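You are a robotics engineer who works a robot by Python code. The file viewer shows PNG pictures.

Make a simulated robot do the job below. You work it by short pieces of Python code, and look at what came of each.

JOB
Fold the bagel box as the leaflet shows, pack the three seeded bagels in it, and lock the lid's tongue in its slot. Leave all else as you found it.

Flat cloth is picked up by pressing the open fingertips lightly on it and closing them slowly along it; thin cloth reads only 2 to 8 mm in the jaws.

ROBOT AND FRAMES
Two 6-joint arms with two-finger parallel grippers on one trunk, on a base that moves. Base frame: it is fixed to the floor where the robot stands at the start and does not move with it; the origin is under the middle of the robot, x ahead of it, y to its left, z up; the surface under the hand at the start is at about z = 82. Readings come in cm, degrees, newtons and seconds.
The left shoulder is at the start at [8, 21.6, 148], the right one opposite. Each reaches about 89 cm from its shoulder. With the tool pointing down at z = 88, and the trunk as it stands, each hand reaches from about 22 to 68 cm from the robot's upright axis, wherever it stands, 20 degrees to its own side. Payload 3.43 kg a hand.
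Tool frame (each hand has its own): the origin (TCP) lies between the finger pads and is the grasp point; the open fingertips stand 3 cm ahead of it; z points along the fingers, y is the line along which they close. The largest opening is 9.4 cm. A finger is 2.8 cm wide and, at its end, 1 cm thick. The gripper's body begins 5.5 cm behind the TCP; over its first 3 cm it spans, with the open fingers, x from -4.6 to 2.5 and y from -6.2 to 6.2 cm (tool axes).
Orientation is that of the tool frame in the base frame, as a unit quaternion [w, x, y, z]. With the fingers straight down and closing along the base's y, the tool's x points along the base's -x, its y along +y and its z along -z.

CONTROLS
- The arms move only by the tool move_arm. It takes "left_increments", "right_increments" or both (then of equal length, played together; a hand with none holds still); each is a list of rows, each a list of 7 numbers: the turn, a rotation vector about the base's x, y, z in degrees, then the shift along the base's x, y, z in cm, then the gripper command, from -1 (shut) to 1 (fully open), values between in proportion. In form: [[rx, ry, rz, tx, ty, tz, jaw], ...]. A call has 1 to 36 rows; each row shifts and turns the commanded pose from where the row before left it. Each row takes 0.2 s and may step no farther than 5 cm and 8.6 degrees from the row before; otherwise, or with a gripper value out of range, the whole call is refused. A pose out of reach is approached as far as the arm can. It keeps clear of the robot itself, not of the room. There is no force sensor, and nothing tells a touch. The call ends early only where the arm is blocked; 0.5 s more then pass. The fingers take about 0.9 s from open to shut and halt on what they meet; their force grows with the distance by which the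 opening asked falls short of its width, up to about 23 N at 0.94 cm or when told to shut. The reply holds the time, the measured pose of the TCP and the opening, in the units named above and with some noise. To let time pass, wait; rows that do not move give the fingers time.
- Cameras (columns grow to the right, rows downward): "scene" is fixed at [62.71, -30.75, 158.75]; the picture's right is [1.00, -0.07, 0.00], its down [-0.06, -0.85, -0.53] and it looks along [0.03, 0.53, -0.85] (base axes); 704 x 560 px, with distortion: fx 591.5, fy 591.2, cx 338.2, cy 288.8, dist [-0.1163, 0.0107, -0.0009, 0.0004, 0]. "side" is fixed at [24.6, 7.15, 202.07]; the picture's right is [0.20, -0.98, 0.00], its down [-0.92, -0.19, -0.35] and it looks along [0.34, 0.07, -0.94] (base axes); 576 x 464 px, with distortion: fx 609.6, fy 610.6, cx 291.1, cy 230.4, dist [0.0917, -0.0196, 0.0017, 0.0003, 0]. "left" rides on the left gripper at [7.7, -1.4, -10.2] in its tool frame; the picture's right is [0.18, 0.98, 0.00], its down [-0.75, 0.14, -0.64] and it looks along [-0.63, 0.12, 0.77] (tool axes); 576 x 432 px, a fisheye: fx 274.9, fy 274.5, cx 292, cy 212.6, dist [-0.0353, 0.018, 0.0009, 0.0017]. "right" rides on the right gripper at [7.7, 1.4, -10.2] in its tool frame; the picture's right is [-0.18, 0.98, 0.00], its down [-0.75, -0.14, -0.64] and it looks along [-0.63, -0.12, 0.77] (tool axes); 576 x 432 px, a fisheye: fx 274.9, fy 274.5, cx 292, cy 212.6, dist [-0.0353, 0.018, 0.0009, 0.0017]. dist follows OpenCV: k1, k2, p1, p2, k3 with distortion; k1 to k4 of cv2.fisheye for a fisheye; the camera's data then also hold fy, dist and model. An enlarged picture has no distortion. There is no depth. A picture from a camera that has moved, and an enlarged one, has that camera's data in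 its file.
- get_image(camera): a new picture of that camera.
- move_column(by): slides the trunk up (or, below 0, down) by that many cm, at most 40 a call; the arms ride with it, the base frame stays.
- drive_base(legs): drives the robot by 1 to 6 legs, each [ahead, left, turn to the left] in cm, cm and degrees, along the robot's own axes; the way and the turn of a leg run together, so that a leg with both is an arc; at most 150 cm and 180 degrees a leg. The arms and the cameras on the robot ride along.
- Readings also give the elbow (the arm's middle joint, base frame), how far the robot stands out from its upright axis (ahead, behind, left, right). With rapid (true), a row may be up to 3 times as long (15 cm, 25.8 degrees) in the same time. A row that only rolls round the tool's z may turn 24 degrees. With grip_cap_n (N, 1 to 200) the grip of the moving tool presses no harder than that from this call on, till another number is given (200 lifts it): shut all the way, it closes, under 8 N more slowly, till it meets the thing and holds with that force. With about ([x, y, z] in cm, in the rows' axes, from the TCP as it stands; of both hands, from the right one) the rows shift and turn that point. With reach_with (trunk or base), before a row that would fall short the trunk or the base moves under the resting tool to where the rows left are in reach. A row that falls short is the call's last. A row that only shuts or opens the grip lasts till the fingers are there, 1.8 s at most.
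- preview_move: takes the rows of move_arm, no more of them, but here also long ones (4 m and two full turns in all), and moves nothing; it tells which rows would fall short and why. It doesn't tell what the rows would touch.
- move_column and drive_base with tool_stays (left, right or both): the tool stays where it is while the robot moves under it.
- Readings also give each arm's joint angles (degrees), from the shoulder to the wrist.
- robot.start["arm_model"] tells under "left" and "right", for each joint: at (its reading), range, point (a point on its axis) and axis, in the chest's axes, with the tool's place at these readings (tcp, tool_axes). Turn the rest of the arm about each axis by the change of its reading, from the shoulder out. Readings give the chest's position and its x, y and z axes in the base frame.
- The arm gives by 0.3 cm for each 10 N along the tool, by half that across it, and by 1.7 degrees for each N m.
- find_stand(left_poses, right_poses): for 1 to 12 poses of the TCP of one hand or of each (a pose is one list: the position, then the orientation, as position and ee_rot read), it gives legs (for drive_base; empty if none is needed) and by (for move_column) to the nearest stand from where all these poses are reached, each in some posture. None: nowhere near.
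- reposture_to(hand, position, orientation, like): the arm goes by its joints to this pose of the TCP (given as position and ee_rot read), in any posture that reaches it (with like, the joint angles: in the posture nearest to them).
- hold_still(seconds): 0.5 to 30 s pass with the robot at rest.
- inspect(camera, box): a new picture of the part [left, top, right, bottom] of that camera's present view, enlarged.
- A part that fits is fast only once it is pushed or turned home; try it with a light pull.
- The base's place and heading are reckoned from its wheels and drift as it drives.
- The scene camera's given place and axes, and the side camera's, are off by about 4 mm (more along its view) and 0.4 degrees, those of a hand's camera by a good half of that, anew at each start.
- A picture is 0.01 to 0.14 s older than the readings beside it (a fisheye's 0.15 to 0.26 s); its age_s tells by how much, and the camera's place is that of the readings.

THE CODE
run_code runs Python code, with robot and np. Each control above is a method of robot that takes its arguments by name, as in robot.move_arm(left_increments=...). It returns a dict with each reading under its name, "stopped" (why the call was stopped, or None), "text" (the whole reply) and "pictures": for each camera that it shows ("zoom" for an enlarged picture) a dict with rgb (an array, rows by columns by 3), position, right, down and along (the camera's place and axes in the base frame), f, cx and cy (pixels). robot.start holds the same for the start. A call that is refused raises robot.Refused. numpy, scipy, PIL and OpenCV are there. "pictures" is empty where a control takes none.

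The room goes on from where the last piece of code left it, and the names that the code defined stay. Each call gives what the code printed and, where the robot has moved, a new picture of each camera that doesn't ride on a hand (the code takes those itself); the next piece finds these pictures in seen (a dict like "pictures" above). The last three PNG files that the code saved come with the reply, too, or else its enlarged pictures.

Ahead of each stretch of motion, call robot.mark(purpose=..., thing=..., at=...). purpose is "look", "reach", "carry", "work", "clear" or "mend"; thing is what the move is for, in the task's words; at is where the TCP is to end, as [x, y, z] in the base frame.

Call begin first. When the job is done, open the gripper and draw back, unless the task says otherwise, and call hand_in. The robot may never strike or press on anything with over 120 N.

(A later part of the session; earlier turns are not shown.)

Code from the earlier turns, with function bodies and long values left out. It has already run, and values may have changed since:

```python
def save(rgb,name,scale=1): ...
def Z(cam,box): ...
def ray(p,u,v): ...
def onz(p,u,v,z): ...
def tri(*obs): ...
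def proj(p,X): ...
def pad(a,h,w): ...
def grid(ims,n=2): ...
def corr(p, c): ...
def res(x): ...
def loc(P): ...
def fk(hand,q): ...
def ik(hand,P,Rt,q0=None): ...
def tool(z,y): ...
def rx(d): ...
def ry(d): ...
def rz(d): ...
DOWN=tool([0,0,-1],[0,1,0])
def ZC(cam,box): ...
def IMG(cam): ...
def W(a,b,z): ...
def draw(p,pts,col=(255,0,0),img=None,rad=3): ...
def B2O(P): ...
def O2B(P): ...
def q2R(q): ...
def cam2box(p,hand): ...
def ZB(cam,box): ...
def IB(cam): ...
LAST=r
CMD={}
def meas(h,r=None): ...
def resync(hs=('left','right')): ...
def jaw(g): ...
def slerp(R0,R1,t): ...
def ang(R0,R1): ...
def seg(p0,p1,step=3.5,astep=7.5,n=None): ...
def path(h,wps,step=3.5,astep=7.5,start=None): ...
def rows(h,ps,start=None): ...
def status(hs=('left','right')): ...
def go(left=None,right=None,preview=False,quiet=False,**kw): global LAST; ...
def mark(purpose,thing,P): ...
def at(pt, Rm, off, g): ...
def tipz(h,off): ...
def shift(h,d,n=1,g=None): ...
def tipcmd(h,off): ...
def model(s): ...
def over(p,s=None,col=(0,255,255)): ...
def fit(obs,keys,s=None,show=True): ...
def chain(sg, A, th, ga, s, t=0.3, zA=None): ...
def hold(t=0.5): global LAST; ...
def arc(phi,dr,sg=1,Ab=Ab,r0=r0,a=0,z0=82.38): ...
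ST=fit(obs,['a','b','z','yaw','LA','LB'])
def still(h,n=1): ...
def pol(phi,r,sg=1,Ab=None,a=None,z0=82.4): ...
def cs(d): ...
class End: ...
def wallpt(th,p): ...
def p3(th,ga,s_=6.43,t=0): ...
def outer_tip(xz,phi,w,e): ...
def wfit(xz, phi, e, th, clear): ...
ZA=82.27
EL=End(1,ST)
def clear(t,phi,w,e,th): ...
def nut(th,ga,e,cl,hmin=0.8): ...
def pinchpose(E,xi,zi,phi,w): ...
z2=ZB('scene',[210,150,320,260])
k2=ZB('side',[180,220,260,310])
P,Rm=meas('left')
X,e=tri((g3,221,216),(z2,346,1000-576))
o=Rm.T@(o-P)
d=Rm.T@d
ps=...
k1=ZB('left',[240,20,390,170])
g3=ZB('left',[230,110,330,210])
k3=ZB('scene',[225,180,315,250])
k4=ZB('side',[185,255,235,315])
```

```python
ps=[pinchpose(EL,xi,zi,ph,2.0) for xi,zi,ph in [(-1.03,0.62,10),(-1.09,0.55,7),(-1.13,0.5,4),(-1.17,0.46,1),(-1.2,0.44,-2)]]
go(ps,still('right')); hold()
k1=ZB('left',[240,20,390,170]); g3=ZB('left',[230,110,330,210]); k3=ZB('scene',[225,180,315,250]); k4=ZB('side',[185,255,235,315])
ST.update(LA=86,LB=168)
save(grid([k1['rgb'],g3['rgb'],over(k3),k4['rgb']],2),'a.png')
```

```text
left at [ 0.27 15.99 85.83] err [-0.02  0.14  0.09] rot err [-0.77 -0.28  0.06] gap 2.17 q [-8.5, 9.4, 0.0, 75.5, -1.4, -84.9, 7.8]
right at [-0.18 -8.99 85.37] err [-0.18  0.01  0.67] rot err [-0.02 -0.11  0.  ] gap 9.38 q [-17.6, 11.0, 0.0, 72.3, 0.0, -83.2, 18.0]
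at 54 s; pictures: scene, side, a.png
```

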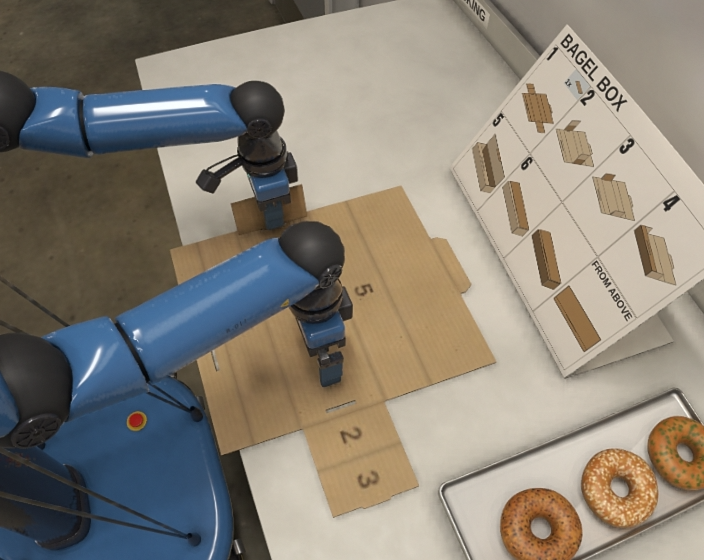

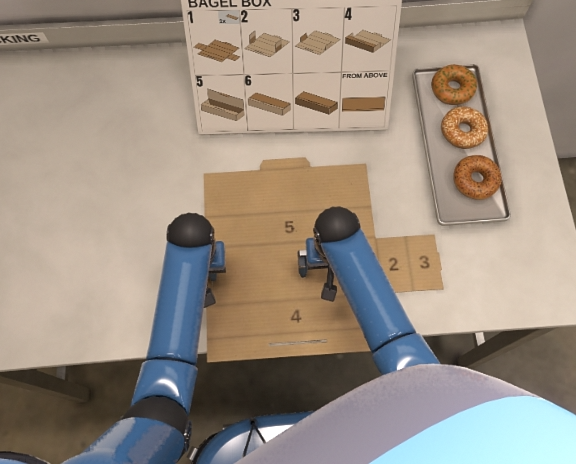

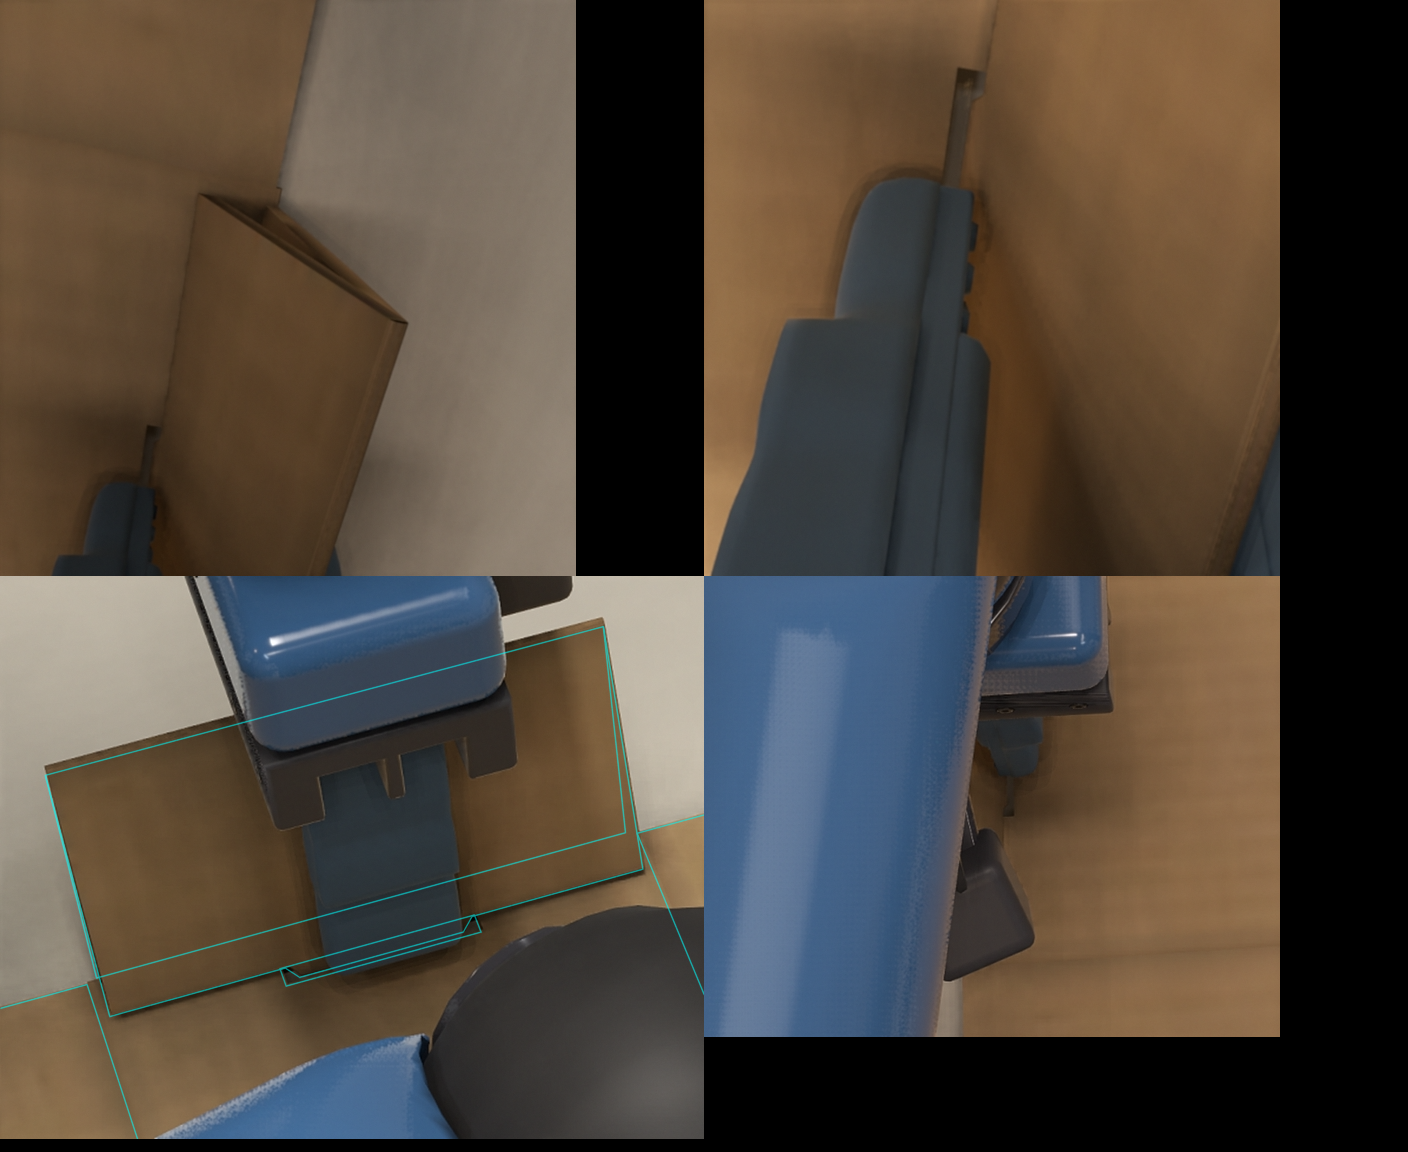

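```python
ps=[pinchpose(EL,xi,zi,ph,2.0) for xi,zi,ph in [(-1.32,0.42,-3),(-1.45,0.42,-4),(-1.55,0.42,-4.5)]]
go(ps,still('right')); hold()
k1=ZB('left',[240,20,390,170]); g3=ZB('left',[230,110,330,210]); k3=ZB('scene',[225,180,315,250]); k4=ZB('right',[440,60,576,200])
ST.update(LA=90,LB=168)
save(grid([k1['rgb'],g3['rgb'],over(k3),k4['rgb']],2),'a.png')
```

```text
left at [ 0.35 15.67 85.83] err [0.06 0.3  0.07] rot err [-0.56  0.04  0.08] gap 2.05 q [-10.3, 9.9, 0.0, 74.5, -4.0, -85.3, 9.8]
right at [-0.18 -8.99 85.37] err [-0.18  0.01  0.67] rot err [-0.02 -0.11  0.  ] gap 9.38 q [-17.6, 11.0, 0.0, 72.3, 0.0, -83.3, 18.0]
at 56 s; pictures: scene, side, a.png
```

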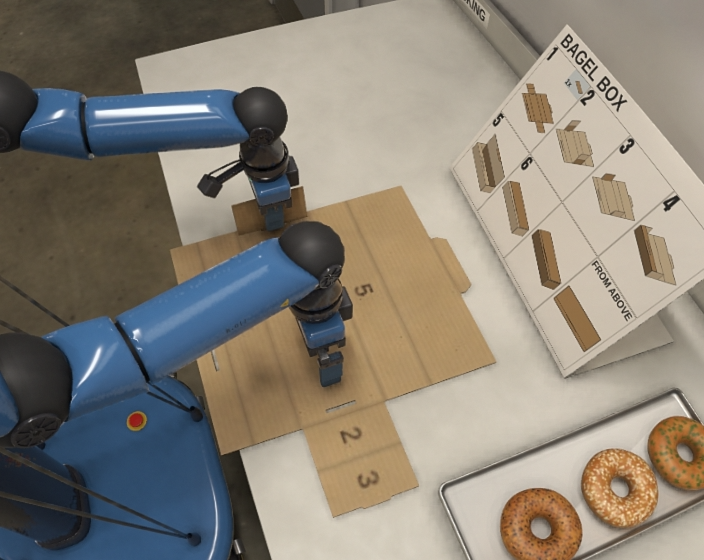

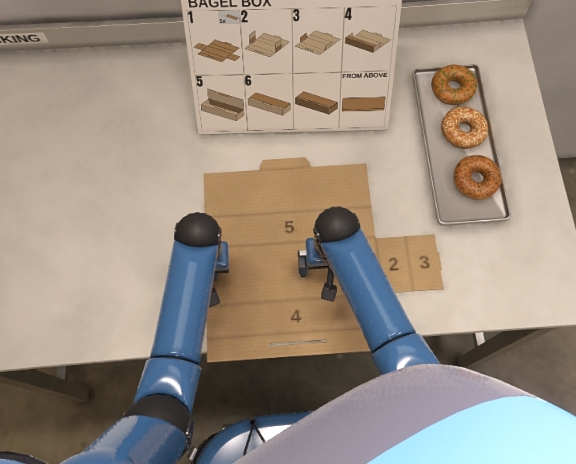

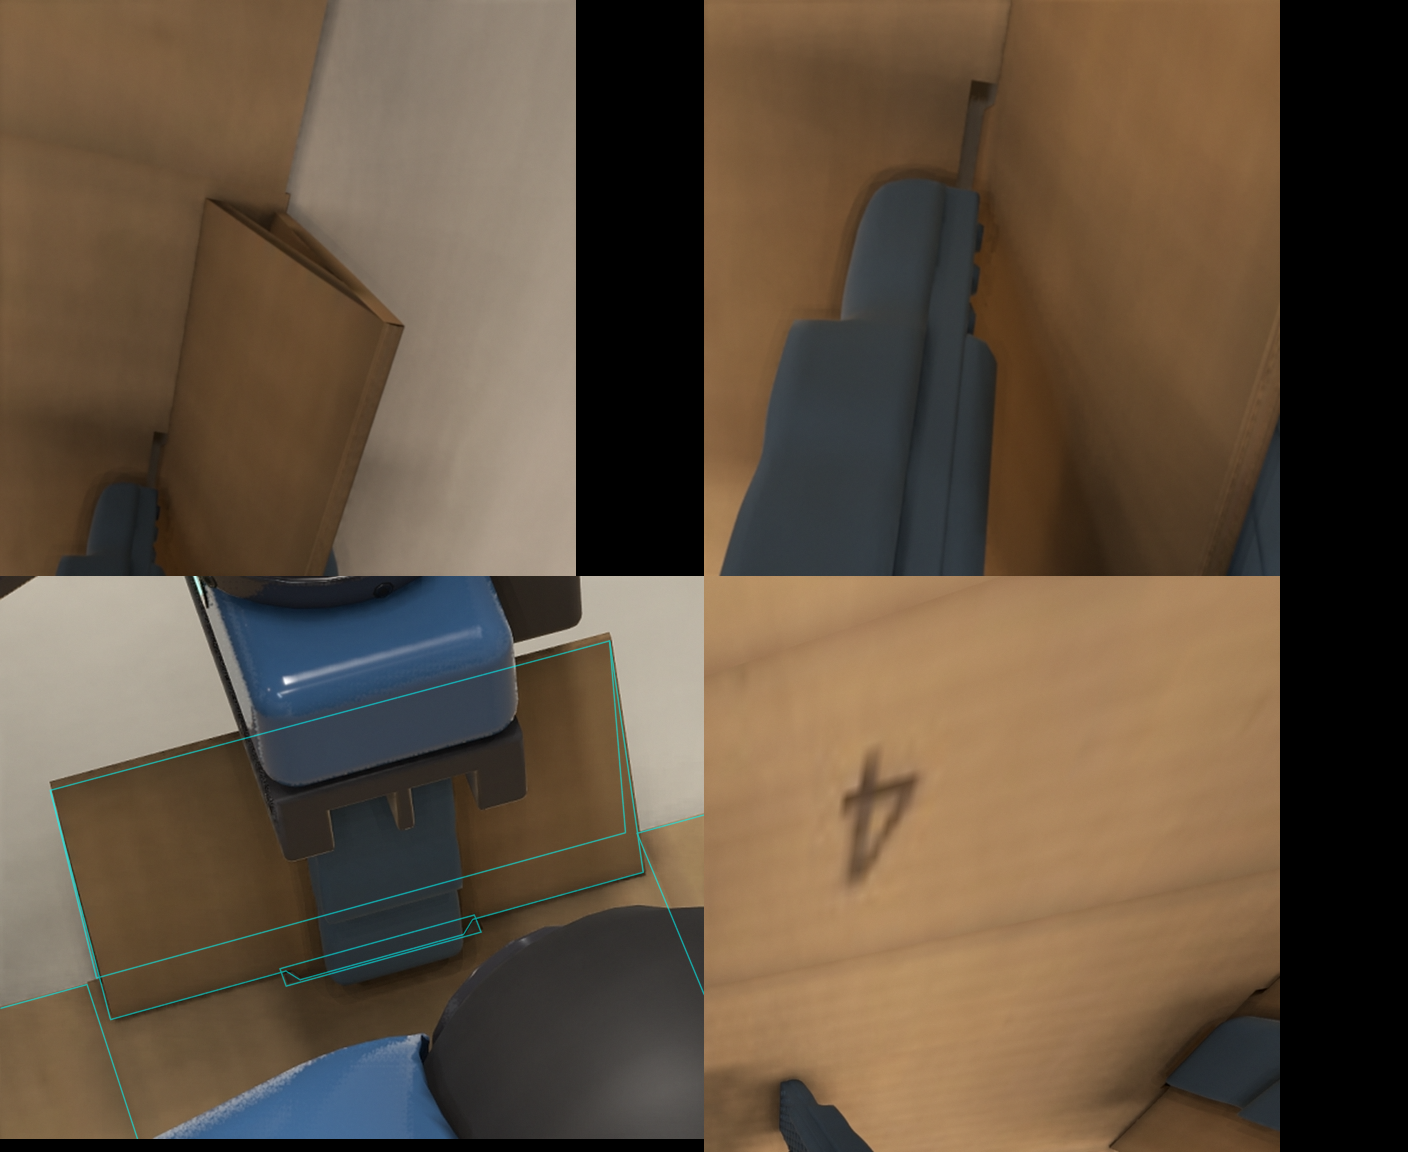

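```python
c=CMD['left']
ps=[[c[0]+[0,0.35,0.05],EL.R(-2),2.8],[c[0]+[0,0.4,0.6],EL.R(0),4.2],[c[0]+[0,0.3,3.0],EL.R(0),5.6],[c[0]+[0,0,6.0],DOWN,7.0],[c[0]+[0,-1.0,7.2],DOWN,8.0]]
mark('clear','left end wall of the box',ps[-1][0])
go(ps,still('right')); hold(1)
k1=ZB('left',[230,30,380,200]); k3=ZB('scene',[225,175,315,250]); 
save(grid([k1['rgb'],over(k3)],2),'a.png')
```

```text
left at [ 0.42 14.6  92.87] err [ 0.14  0.24 -0.09] rot err [-0.23  0.03  0.12] gap 7.96 q [-9.6, 8.6, 0.0, 89.0, 0.0, -97.8, 9.3]
right at [-0.18 -8.99 85.37] err [-0.18  0.01  0.67] rot err [-0.02 -0.11  0.  ] gap 9.38 q [-17.6, 11.0, 0.0, 72.3, 0.0, -83.3, 18.0]
at 58 s; pictures: scene, side, a.png
```

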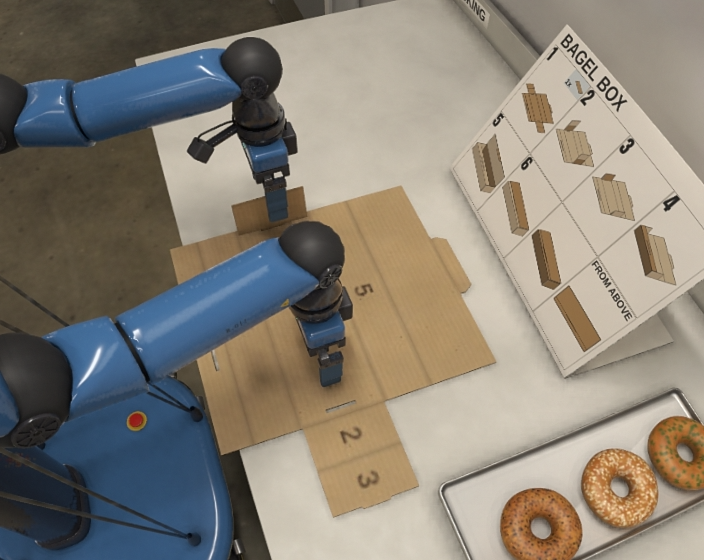

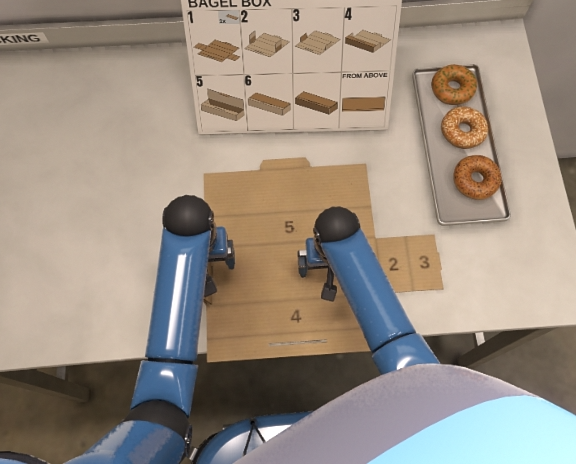

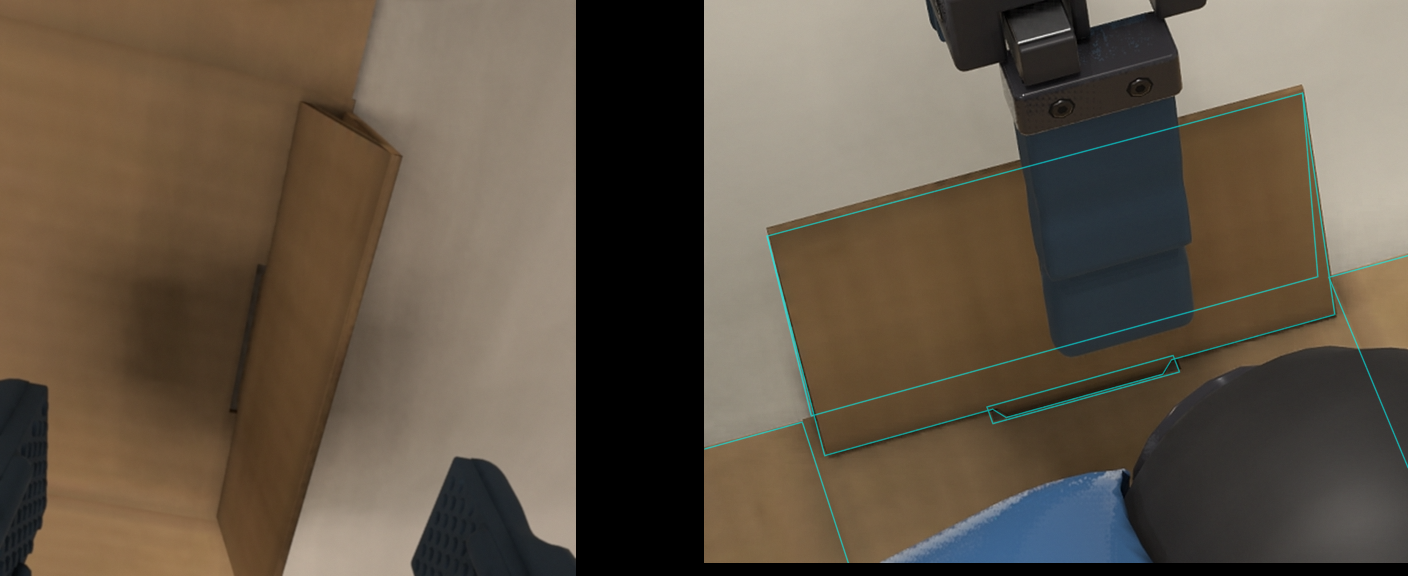

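```python
resync(['left']); CMD['left'][2]=8.0
ST.update(LA=89,LB=169)
ER=End(-1,ST); print(ER.A)
gR=7.0
pr=ER.outer([12.53+0.75,82.02-ZA],5,gR)
PR=path('right',[[CMD['right'][0]+[0,-0.3,2.2],DOWN,9.4,2.5],[pr[0]+[0,2.5,2.6],pr[1],gR,3.6],[pr[0]+[0,0,0.9],pr[1],gR,3.2],pr+[0.5]])
PL=path('left',[[[0.2,10,92.3],DOWN,9.4,2.5],[[0.2,6.0,89.5],DOWN,9.4,2.5],[[0.2,5.4,86.2],DOWN,9.4,1.8],[[0.2,5.4,84.8],DOWN,9.4,0.5]])
print(len(PL),len(PR))
mark('reach','right end wall of the box',pr[0])
go(PL,PR); hold()
print(tipz('right',[0,-gR/2,3]))
g1=ZB('right',[170,120,270,220]); g2=ZB('right',[170,20,450,260]); k4=ZB('scene',[290,380,440,530])
save(grid([g1['rgb'],over(g2,dict(ST,z=82.1)),over(k4)]),'a.png'); status()
```

```text
[ -0.04 -19.45  82.27]
9 9
left at [ 0.29  5.14 85.22] err [ 0.09 -0.26  0.42] rot err [-0.02 -0.11  0.  ] gap 9.36 q [-22.1, 14.4, 0.0, 67.7, 0.0, -82.0, 21.7]
right at [ -0.32 -29.35  85.3 ] err [-0.19  0.15 -0.01] rot err [-0.06 -0.22  0.18] gap 7.0 q [13.8, 9.1, 0.0, 74.8, 4.9, -85.0, -13.6]
[ -0.32 -32.57  82.  ]
left at [ 0.29  5.14 85.22] err [ 0.09 -0.26  0.42] rot err [-0.02 -0.11  0.  ] gap 9.36 q [-22.1, 14.4, 0.0, 67.7, 0.0, -82.0, 21.7]
right at [ -0.3  -29.33  85.28] err [-0.17  0.17 -0.03] rot err [-0.27 -0.07  0.19] gap 7.06 q [13.6, 9.2, 0.0, 74.7, 4.7, -85.0, -13.4]
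at 61 s; pictures: scene, side, a.png
```

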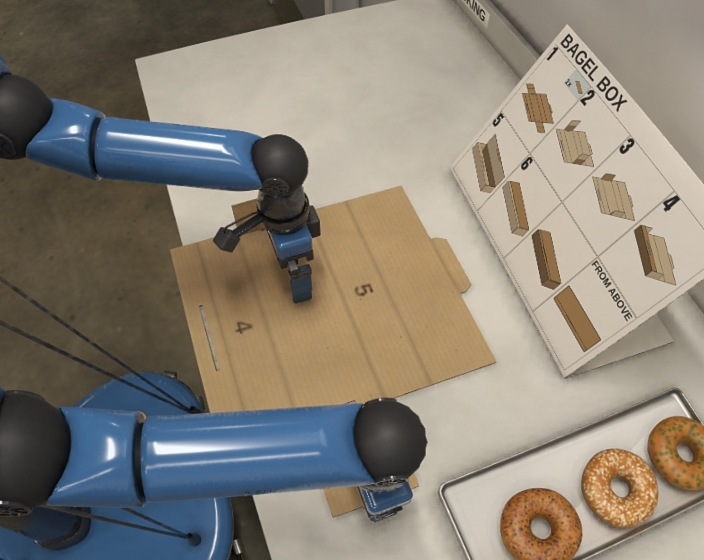

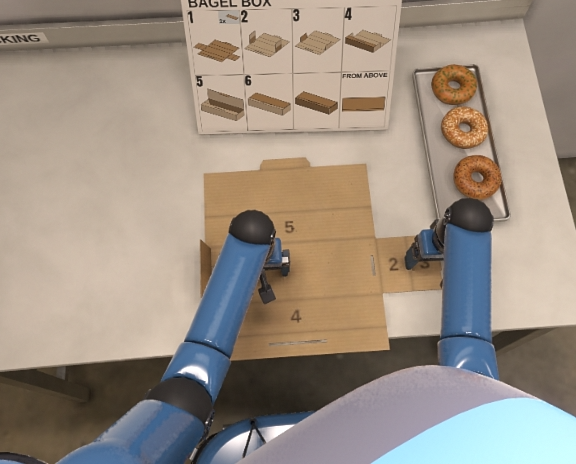

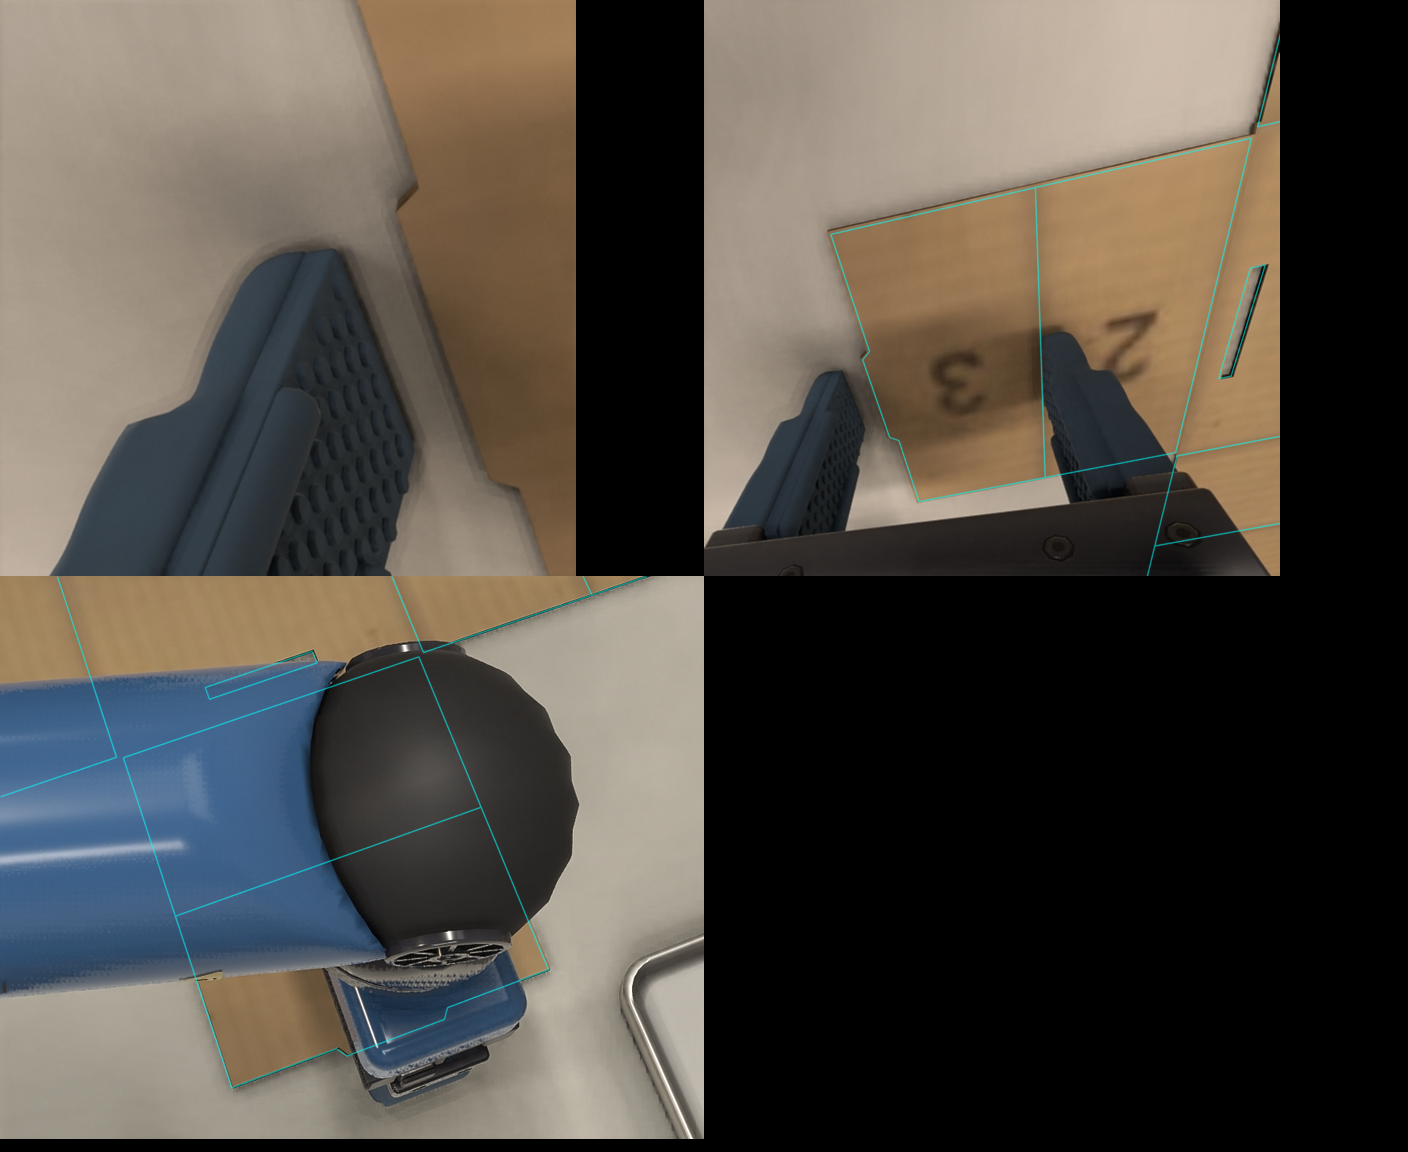

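```python
for u,v in [(397,210),(490,480)]: print('tab',onz(g1,u,v,82.2))
for u,v in [(334,251),(413,437)]: print('pad',onz(g1,u,v,82.0))
mark('work','right end wall of the box',CMD['right'][0])
go(shift('left',[0,0,-0.2]),shift('right',[0,0.15,-0.17])); 
print(tipz('right',[0,-gR/2,3]))
```

```text
tab [ -2.04 -32.01  82.2 ]
tab [  1.61 -32.06  82.2 ]
pad [ -1.65 -32.86  82.  ]
pad [  0.9  -32.81  82.  ]
left at [ 0.29  5.14 85.22] err [ 0.09 -0.26  0.62] rot err [-0.02 -0.11  0.  ] gap 9.36 q [-22.0, 14.5, 0.0, 67.4, 0.0, -81.9, 21.7]
right at [ -0.35 -29.42  85.42] err [-0.22 -0.07  0.28] rot err [-0.3  -0.3   0.07] gap 7.05 q [13.4, 9.1, 0.0, 74.7, 4.6, -84.7, -13.2]
[ -0.36 -32.66  82.14]
at 61 s; pictures: scene, side
```

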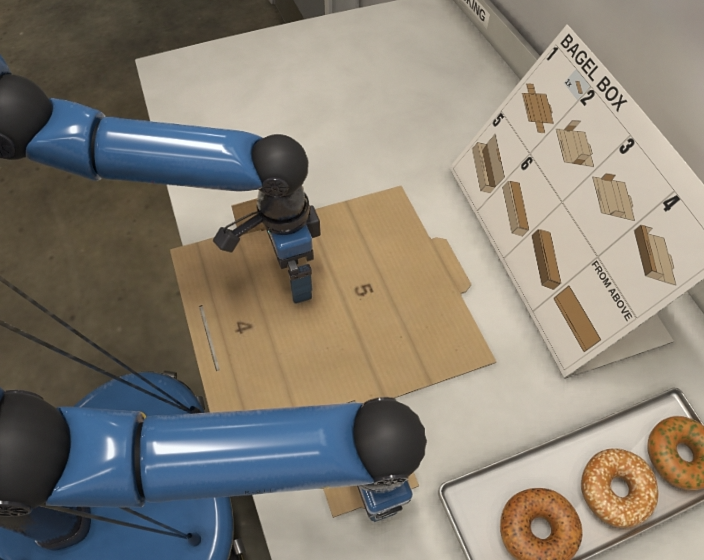

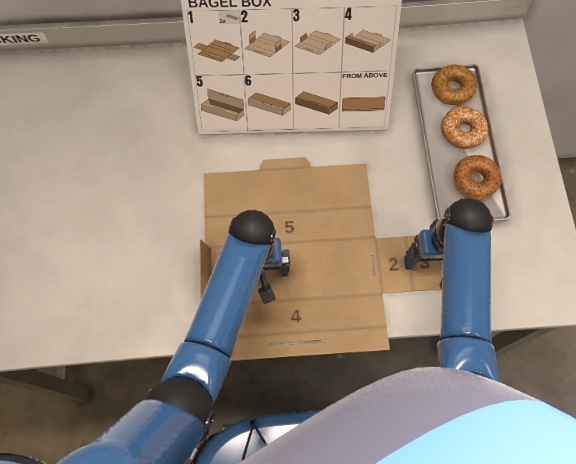

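```python
offR=[0,-gR/2,3]
t0=tipcmd('right',offR); print(t0)
ps=[at([t0[0],-32.15,81.92],ER.R(5),offR,gR),at([t0[0],-31.74,81.92],ER.R(5),offR,gR)]
go(still('left'),ps); hold(); status(['right'])
g1=ZB('right',[170,120,270,220])
offR=[0,-gR/2,2.85]; t1=tipcmd('right',offR); AbR=-19.45; r0R=AbR-t1[1]; print(t1,r0R)
def arcR(phi,dr,z0=82.22): return np.array([t0[0],AbR-(r0R-dr)*np.cos(np.radians(phi)),z0+(r0R-dr)*np.sin(np.radians(phi))])
ps=[at(arcR(p,d),ER.R(t),offR,gR) for p,d,t in [(0,.03,5),(1.5,.06,6),(4,.1,8),(8,.15,12),(12,.21,16)]]
go(still('left'),ps); hold()
g3=ZB('right',[170,120,270,220]); g2=ZB('right',[170,20,450,260]); k4=ZB('side',[360,210,470,310]); ST.update(RA=8,RB=9)
save(grid([g1['rgb'],g3['rgb'],over(g2,dict(ST,z=82.1)),over(k4)]),'a.png')
```

```text
[ -0.16 -32.58  81.85]
left at [ 0.3   5.15 85.22] err [ 0.1  -0.25  0.62] rot err [0. 0. 0.] gap 9.36 q [-22.0, 14.5, 0.0, 67.5, 0.1, -82.0, 21.6]
right at [ -0.54 -28.61  85.31] err [-0.42 -0.1   0.1 ] rot err [-0.28 -0.18  0.07] gap 7.14 q [12.4, 8.7, 0.0, 75.3, 4.5, -84.8, -12.1]
right at [ -0.55 -28.62  85.31] err [-0.42 -0.11  0.1 ] rot err [-0.4  -0.17  0.07] gap 7.12 q [12.3, 8.7, 0.0, 75.3, 4.5, -84.8, -12.1]
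[ -0.16 -31.75  82.07] 12.303072803910812
left at [ 0.33  5.16 85.22] err [ 0.13 -0.24  0.62] rot err [0. 0. 0.] gap 9.36 q [-22.0, 14.5, 0.0, 67.5, 0.0, -82.0, 21.7]
right at [ -0.28 -28.86  88.5 ] err [-0.15 -0.16  0.06] rot err [ 0.07 -0.43 -0.18] gap 7.01 q [18.1, 9.9, 0.0, 78.1, 15.4, -92.6, -17.0]
at 65 s; pictures: scene, side, a.png
```

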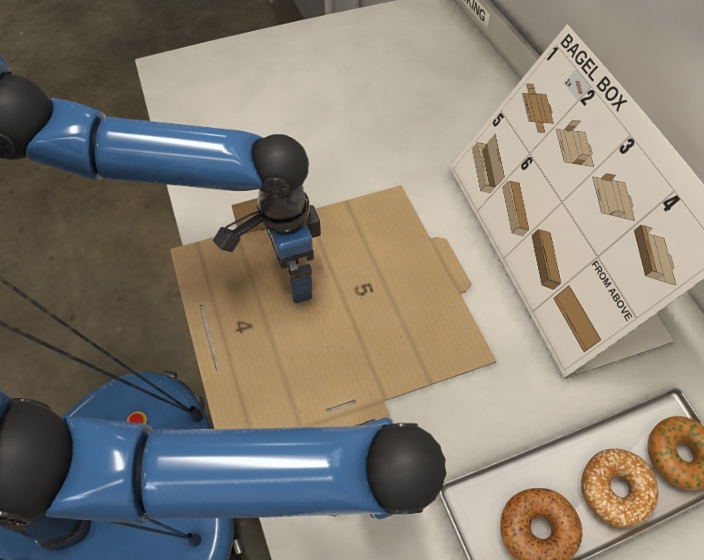

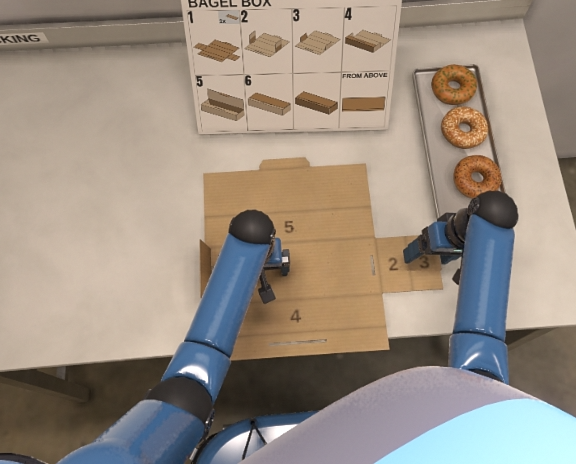

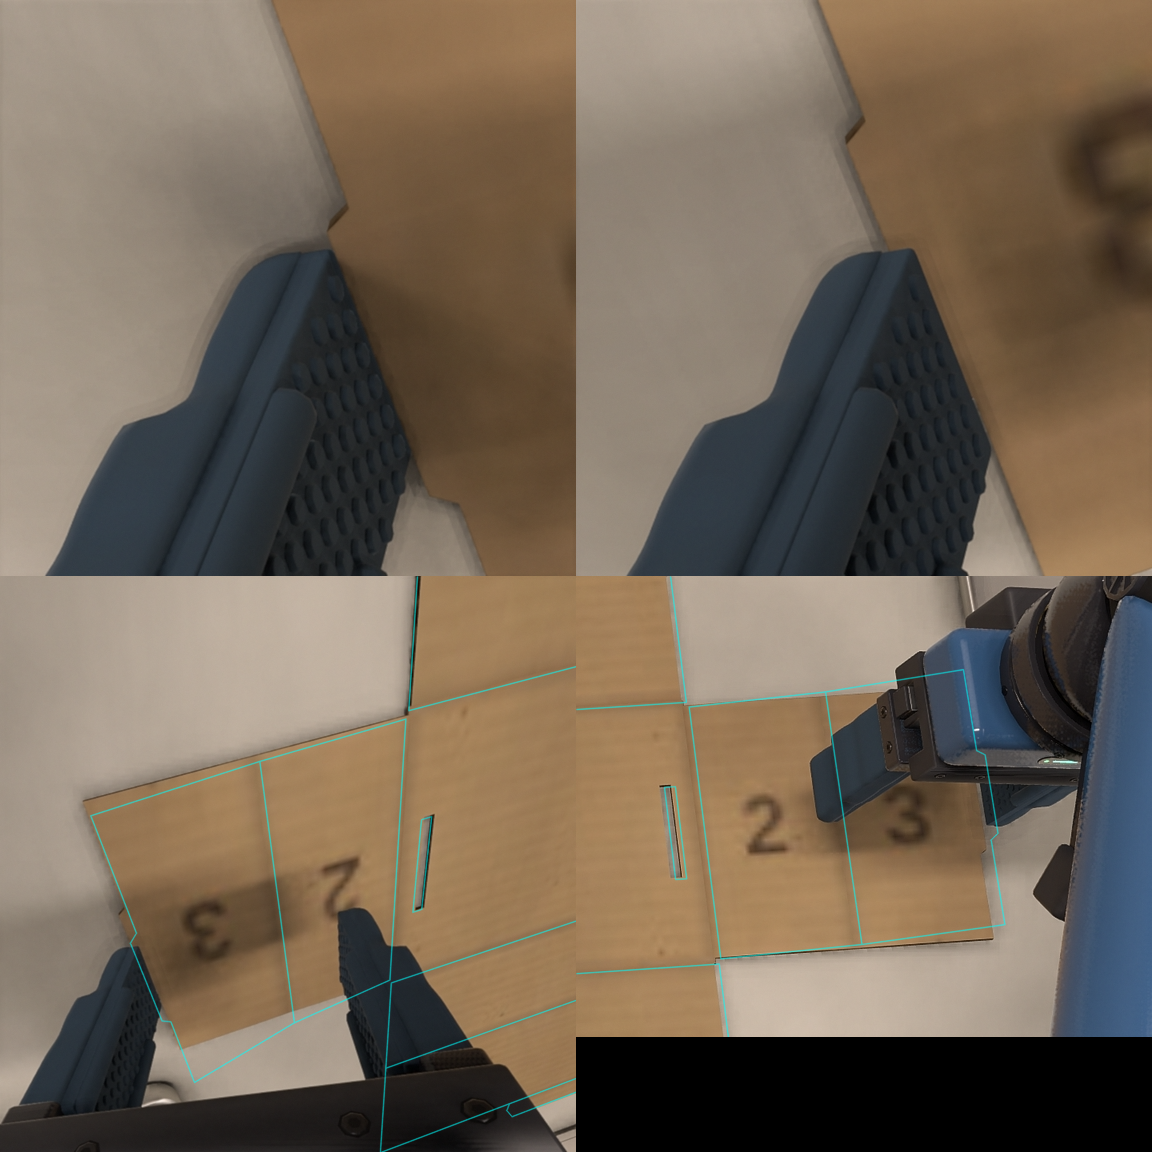

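```python
k5=ZB('scene',[300,470,400,540]); k6=ZB('right',[170,90,290,270]); k7=ZB('right',[300,20,470,200])
save(grid([over(k5,dict(ST,RA=0,RB=0,z=82.15)),over(k6,dict(ST,RA=0,RB=0,z=82.15)),over(k7,dict(ST,RA=0,RB=0,z=82.15))],3),'a.png',0.8)
print(tri((g2,84,801-576),(k4,993-576,939-576)),tri((g2,409,713-576),(k4,719-576,959-576)))
s_=fit([('RTf',g2,84,801-576),('RTf',k4,993-576,939-576),('RTb',g2,182,1049-576),('RAf',g2,406,715-576),('RAf',k4,719-576,958-576),('Rsif',g2,434,815-576),('RAb',k4,685-576,704-576)],['a','b','z','yaw','RA'],dict(ST,RB=0))
```

```text
(array([ -6.03, -31.43,  82.32]), [0.08, 0.08]) (array([ -5.97, -19.34,  82.26]), [0.07, 0.07])
{'a': 0.06, 'b': -1.54, 'z': 82.16, 'yaw': -0.29, 'RA': -0.7} res [0.12 0.07 0.04 0.14 0.05 0.03 0.16]
at 65 s; pictures: a.png
```

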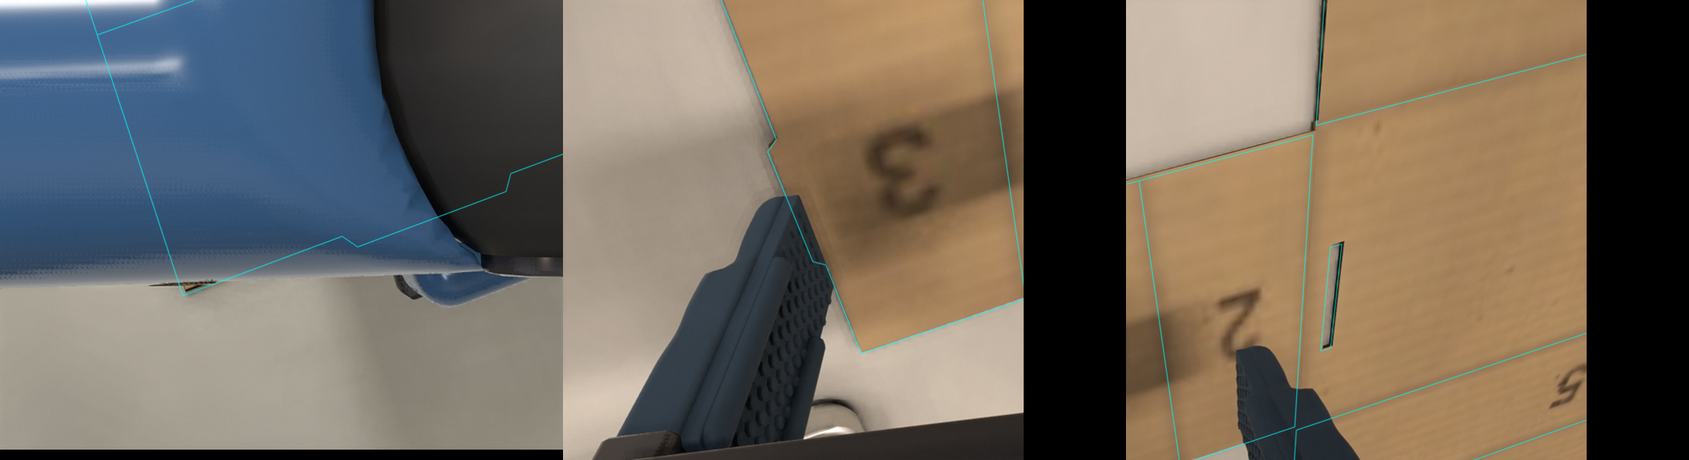

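```python
gR=8.9; offR=[0,-gR/2,3]; RR=ER.R(2.5); aR=0.05
ps=path('right',[at([aR,-32.3,83.6],ER.R(8),[0,-4.1,3],8.2)+[1.5],at([aR,-32.55,82.5],RR,offR,gR)+[1.2],at([aR,-32.5,81.92],RR,offR,gR)+[0.6]])
mark('mend','right end wall of the box',ps[-1][0])
go(still('left'),ps); hold()
g1=ZB('right',[150,125,250,225]); print(tipz('right',offR),LAST['right_finger_gap'])
save(g1['rgb'],'a.png')
```

```text
left at [ 0.33  5.16 85.22] err [ 0.13 -0.24  0.62] rot err [-0.02 -0.11  0.  ] gap 9.36 q [-22.0, 14.5, 0.0, 67.5, 0.0, -82.0, 21.6]
right at [ -0.03 -28.26  85.33] err [-0.12 -0.08  0.22] rot err [-0.14 -0.43 -0.17] gap 8.86 q [10.6, 8.9, 0.0, 74.9, 2.4, -83.9, -9.8]
[ -0.05 -32.59  82.15] 8.85
at 67 s; pictures: scene, side, a.png
```

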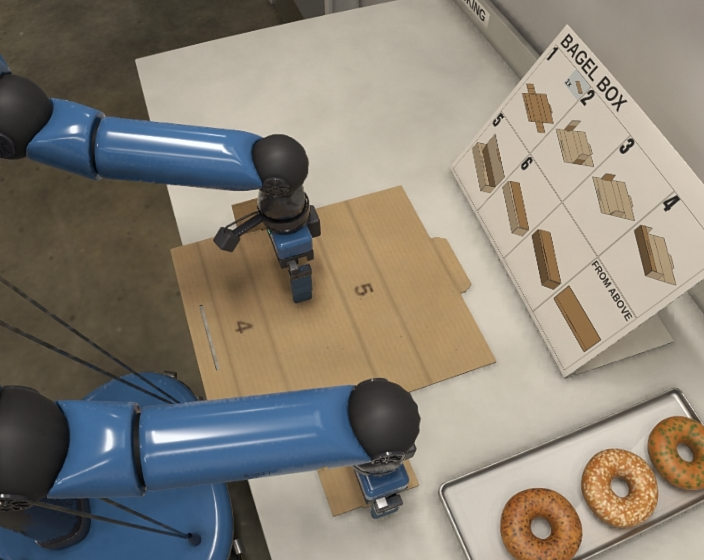

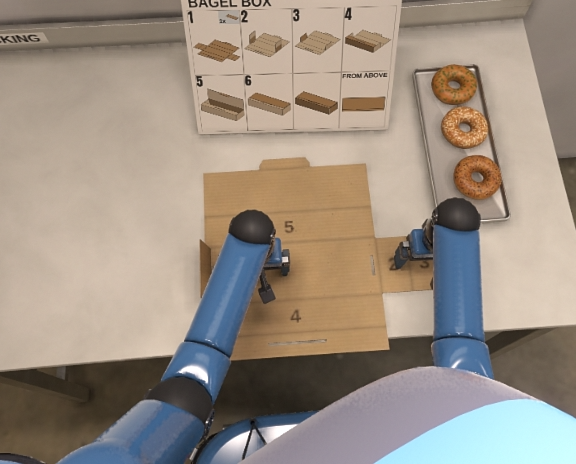

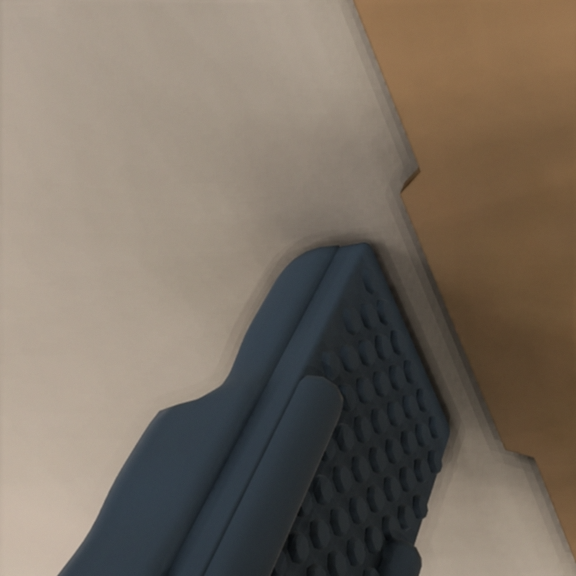

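```python
tb=[onz(g1,u,v,82.3) for u,v in [(401,192),(505,449)]]; pd=[onz(g1,u,v,82.1) for u,v in [(369,243),(450,422)]]
gap=np.mean([t[1] for t in tb])-np.mean([p[1] for p in pd]); print(tb,pd,gap)
bc=-32.5+gap+0.12
ps=[at([aR,bc-0.3,81.95],RR,offR,gR),at([aR,bc,81.95],RR,offR,gR)]
mark('work','right end wall of the box',ps[-1][0])
go(still('left'),ps); print(bc)
g1=ZB('right',[150,125,250,225])
Lf=12.45
ps=[at([aR,bc+0.76*y*y/Lf+0.01*y,82.0+y],RR,offR,gR) for y in (0.3,0.8,1.5,2.2,3.0)]
go(still('left'),ps)
g3=ZB('right',[150,125,250,225]); g2=ZB('right',[150,20,450,270]); ST.update(RA=8,RB=9,b=-1.55,a=0.08,yaw=-0.4)
save(grid([g1['rgb'],g3['rgb'],over(g2,dict(ST,z=82.1))],3),'a.png',0.8)
```

```text
[array([ -2.23, -31.77,  82.3 ]), array([  1.39, -31.83,  82.3 ])] [array([ -1.62, -32.43,  82.1 ]), array([  0.97, -32.43,  82.1 ])] 0.6293552150071235
left at [ 0.34  5.15 85.22] err [ 0.14 -0.25  0.62] rot err [-0.02 -0.11  0.  ] gap 9.36 q [-22.0, 14.5, 0.0, 67.5, 0.0, -82.0, 21.6]
right at [ -0.21 -27.69  85.15] err [-0.29 -0.25  0.01] rot err [-0.12 -0.32 -0.17] gap 8.91 q [9.7, 8.5, 0.0, 75.3, 2.3, -84.0, -8.9]
-31.750644784992875
left at [ 0.34  5.15 85.22] err [ 0.14 -0.25  0.62] rot err [-0.02 -0.11  0.  ] gap 9.36 q [-21.9, 14.4, 0.0, 67.5, 0.0, -82.0, 21.6]
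right at [ -0.11 -27.04  88.39] err [-0.2  -0.18  0.2 ] rot err [-0.46 -0.27 -0.17] gap 9.02 q [8.8, 7.5, 0.0, 82.4, 2.0, -90.0, -7.7]
at 69 s; pictures: scene, side, a.png
```

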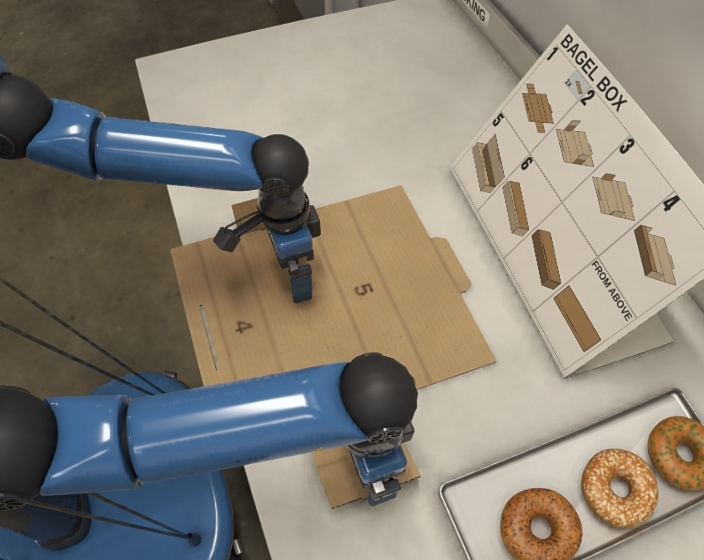

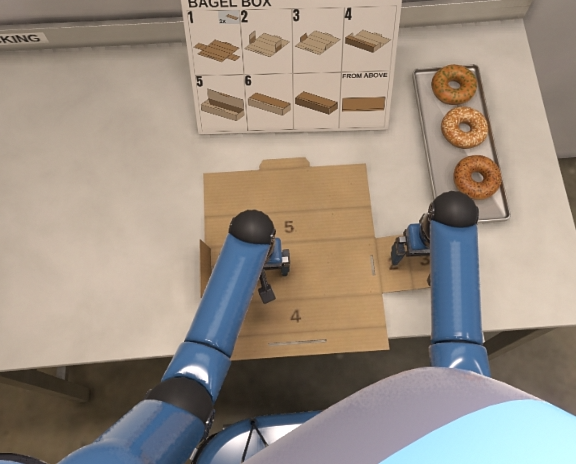

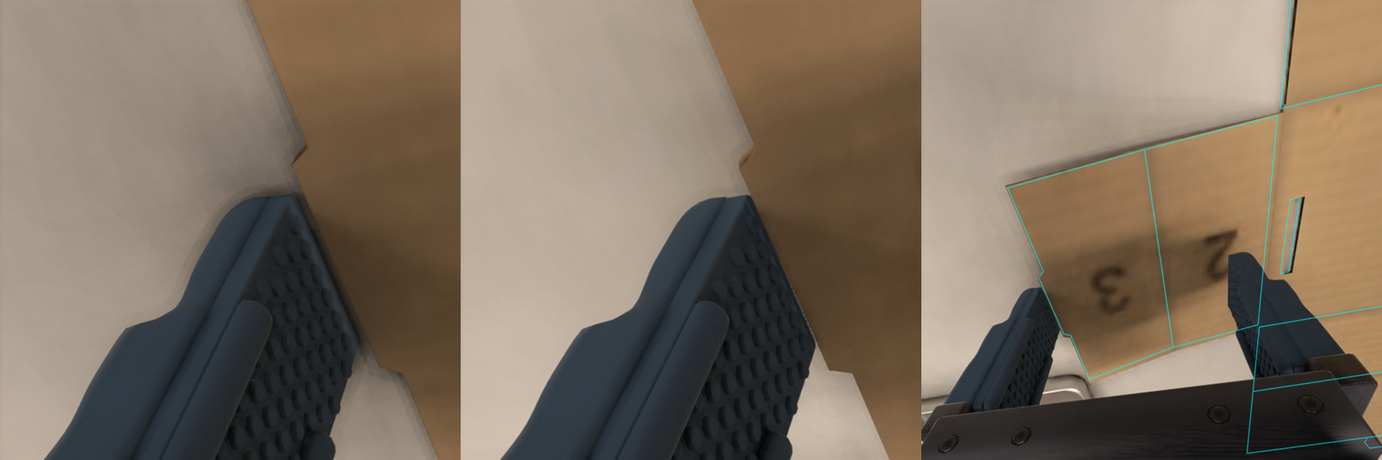

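```python
AbR=-19.35; t1=tipcmd('right',offR); zc=82.05
rr=np.hypot(AbR-t1[1],t1[2]-zc); print(rr,np.degrees(np.arctan2(t1[2]-zc,AbR-t1[1])))
def polR(phi,r,z0=zc): return np.array([aR,AbR-r*np.cos(np.radians(phi)),z0+r*np.sin(np.radians(phi))])
ps=[at(polR(p,rr-d),RR,offR,gR) for p,d in [(17.5,.06),(22,.14),(27,.23),(33,.33),(39,.44),(45,.55)]]
go(still('left'),ps)
g3=ZB('right',[150,125,250,225]); g2=ZB('right',[150,20,450,270]); ST.update(RA=36,RB=18)
save(grid([g3['rgb'],over(g2,dict(ST,z=82.1))],2),'a.png')
```

```text
12.183775491881873 14.01200987027112
left at [ 0.34  5.16 85.22] err [ 0.14 -0.24  0.62] rot err [-0.02 -0.11  0.  ] gap 9.36 q [-22.0, 14.5, 0.0, 67.5, 0.0, -82.0, 21.6]
right at [  0.03 -23.51  93.77] err [-0.06 -0.25  0.3 ] rot err [-0.69 -0.24 -0.05] gap 8.95 q [3.7, 6.7, 0.0, 93.1, 1.8, -99.6, -2.4]
at 71 s; pictures: scene, side, a.png
```

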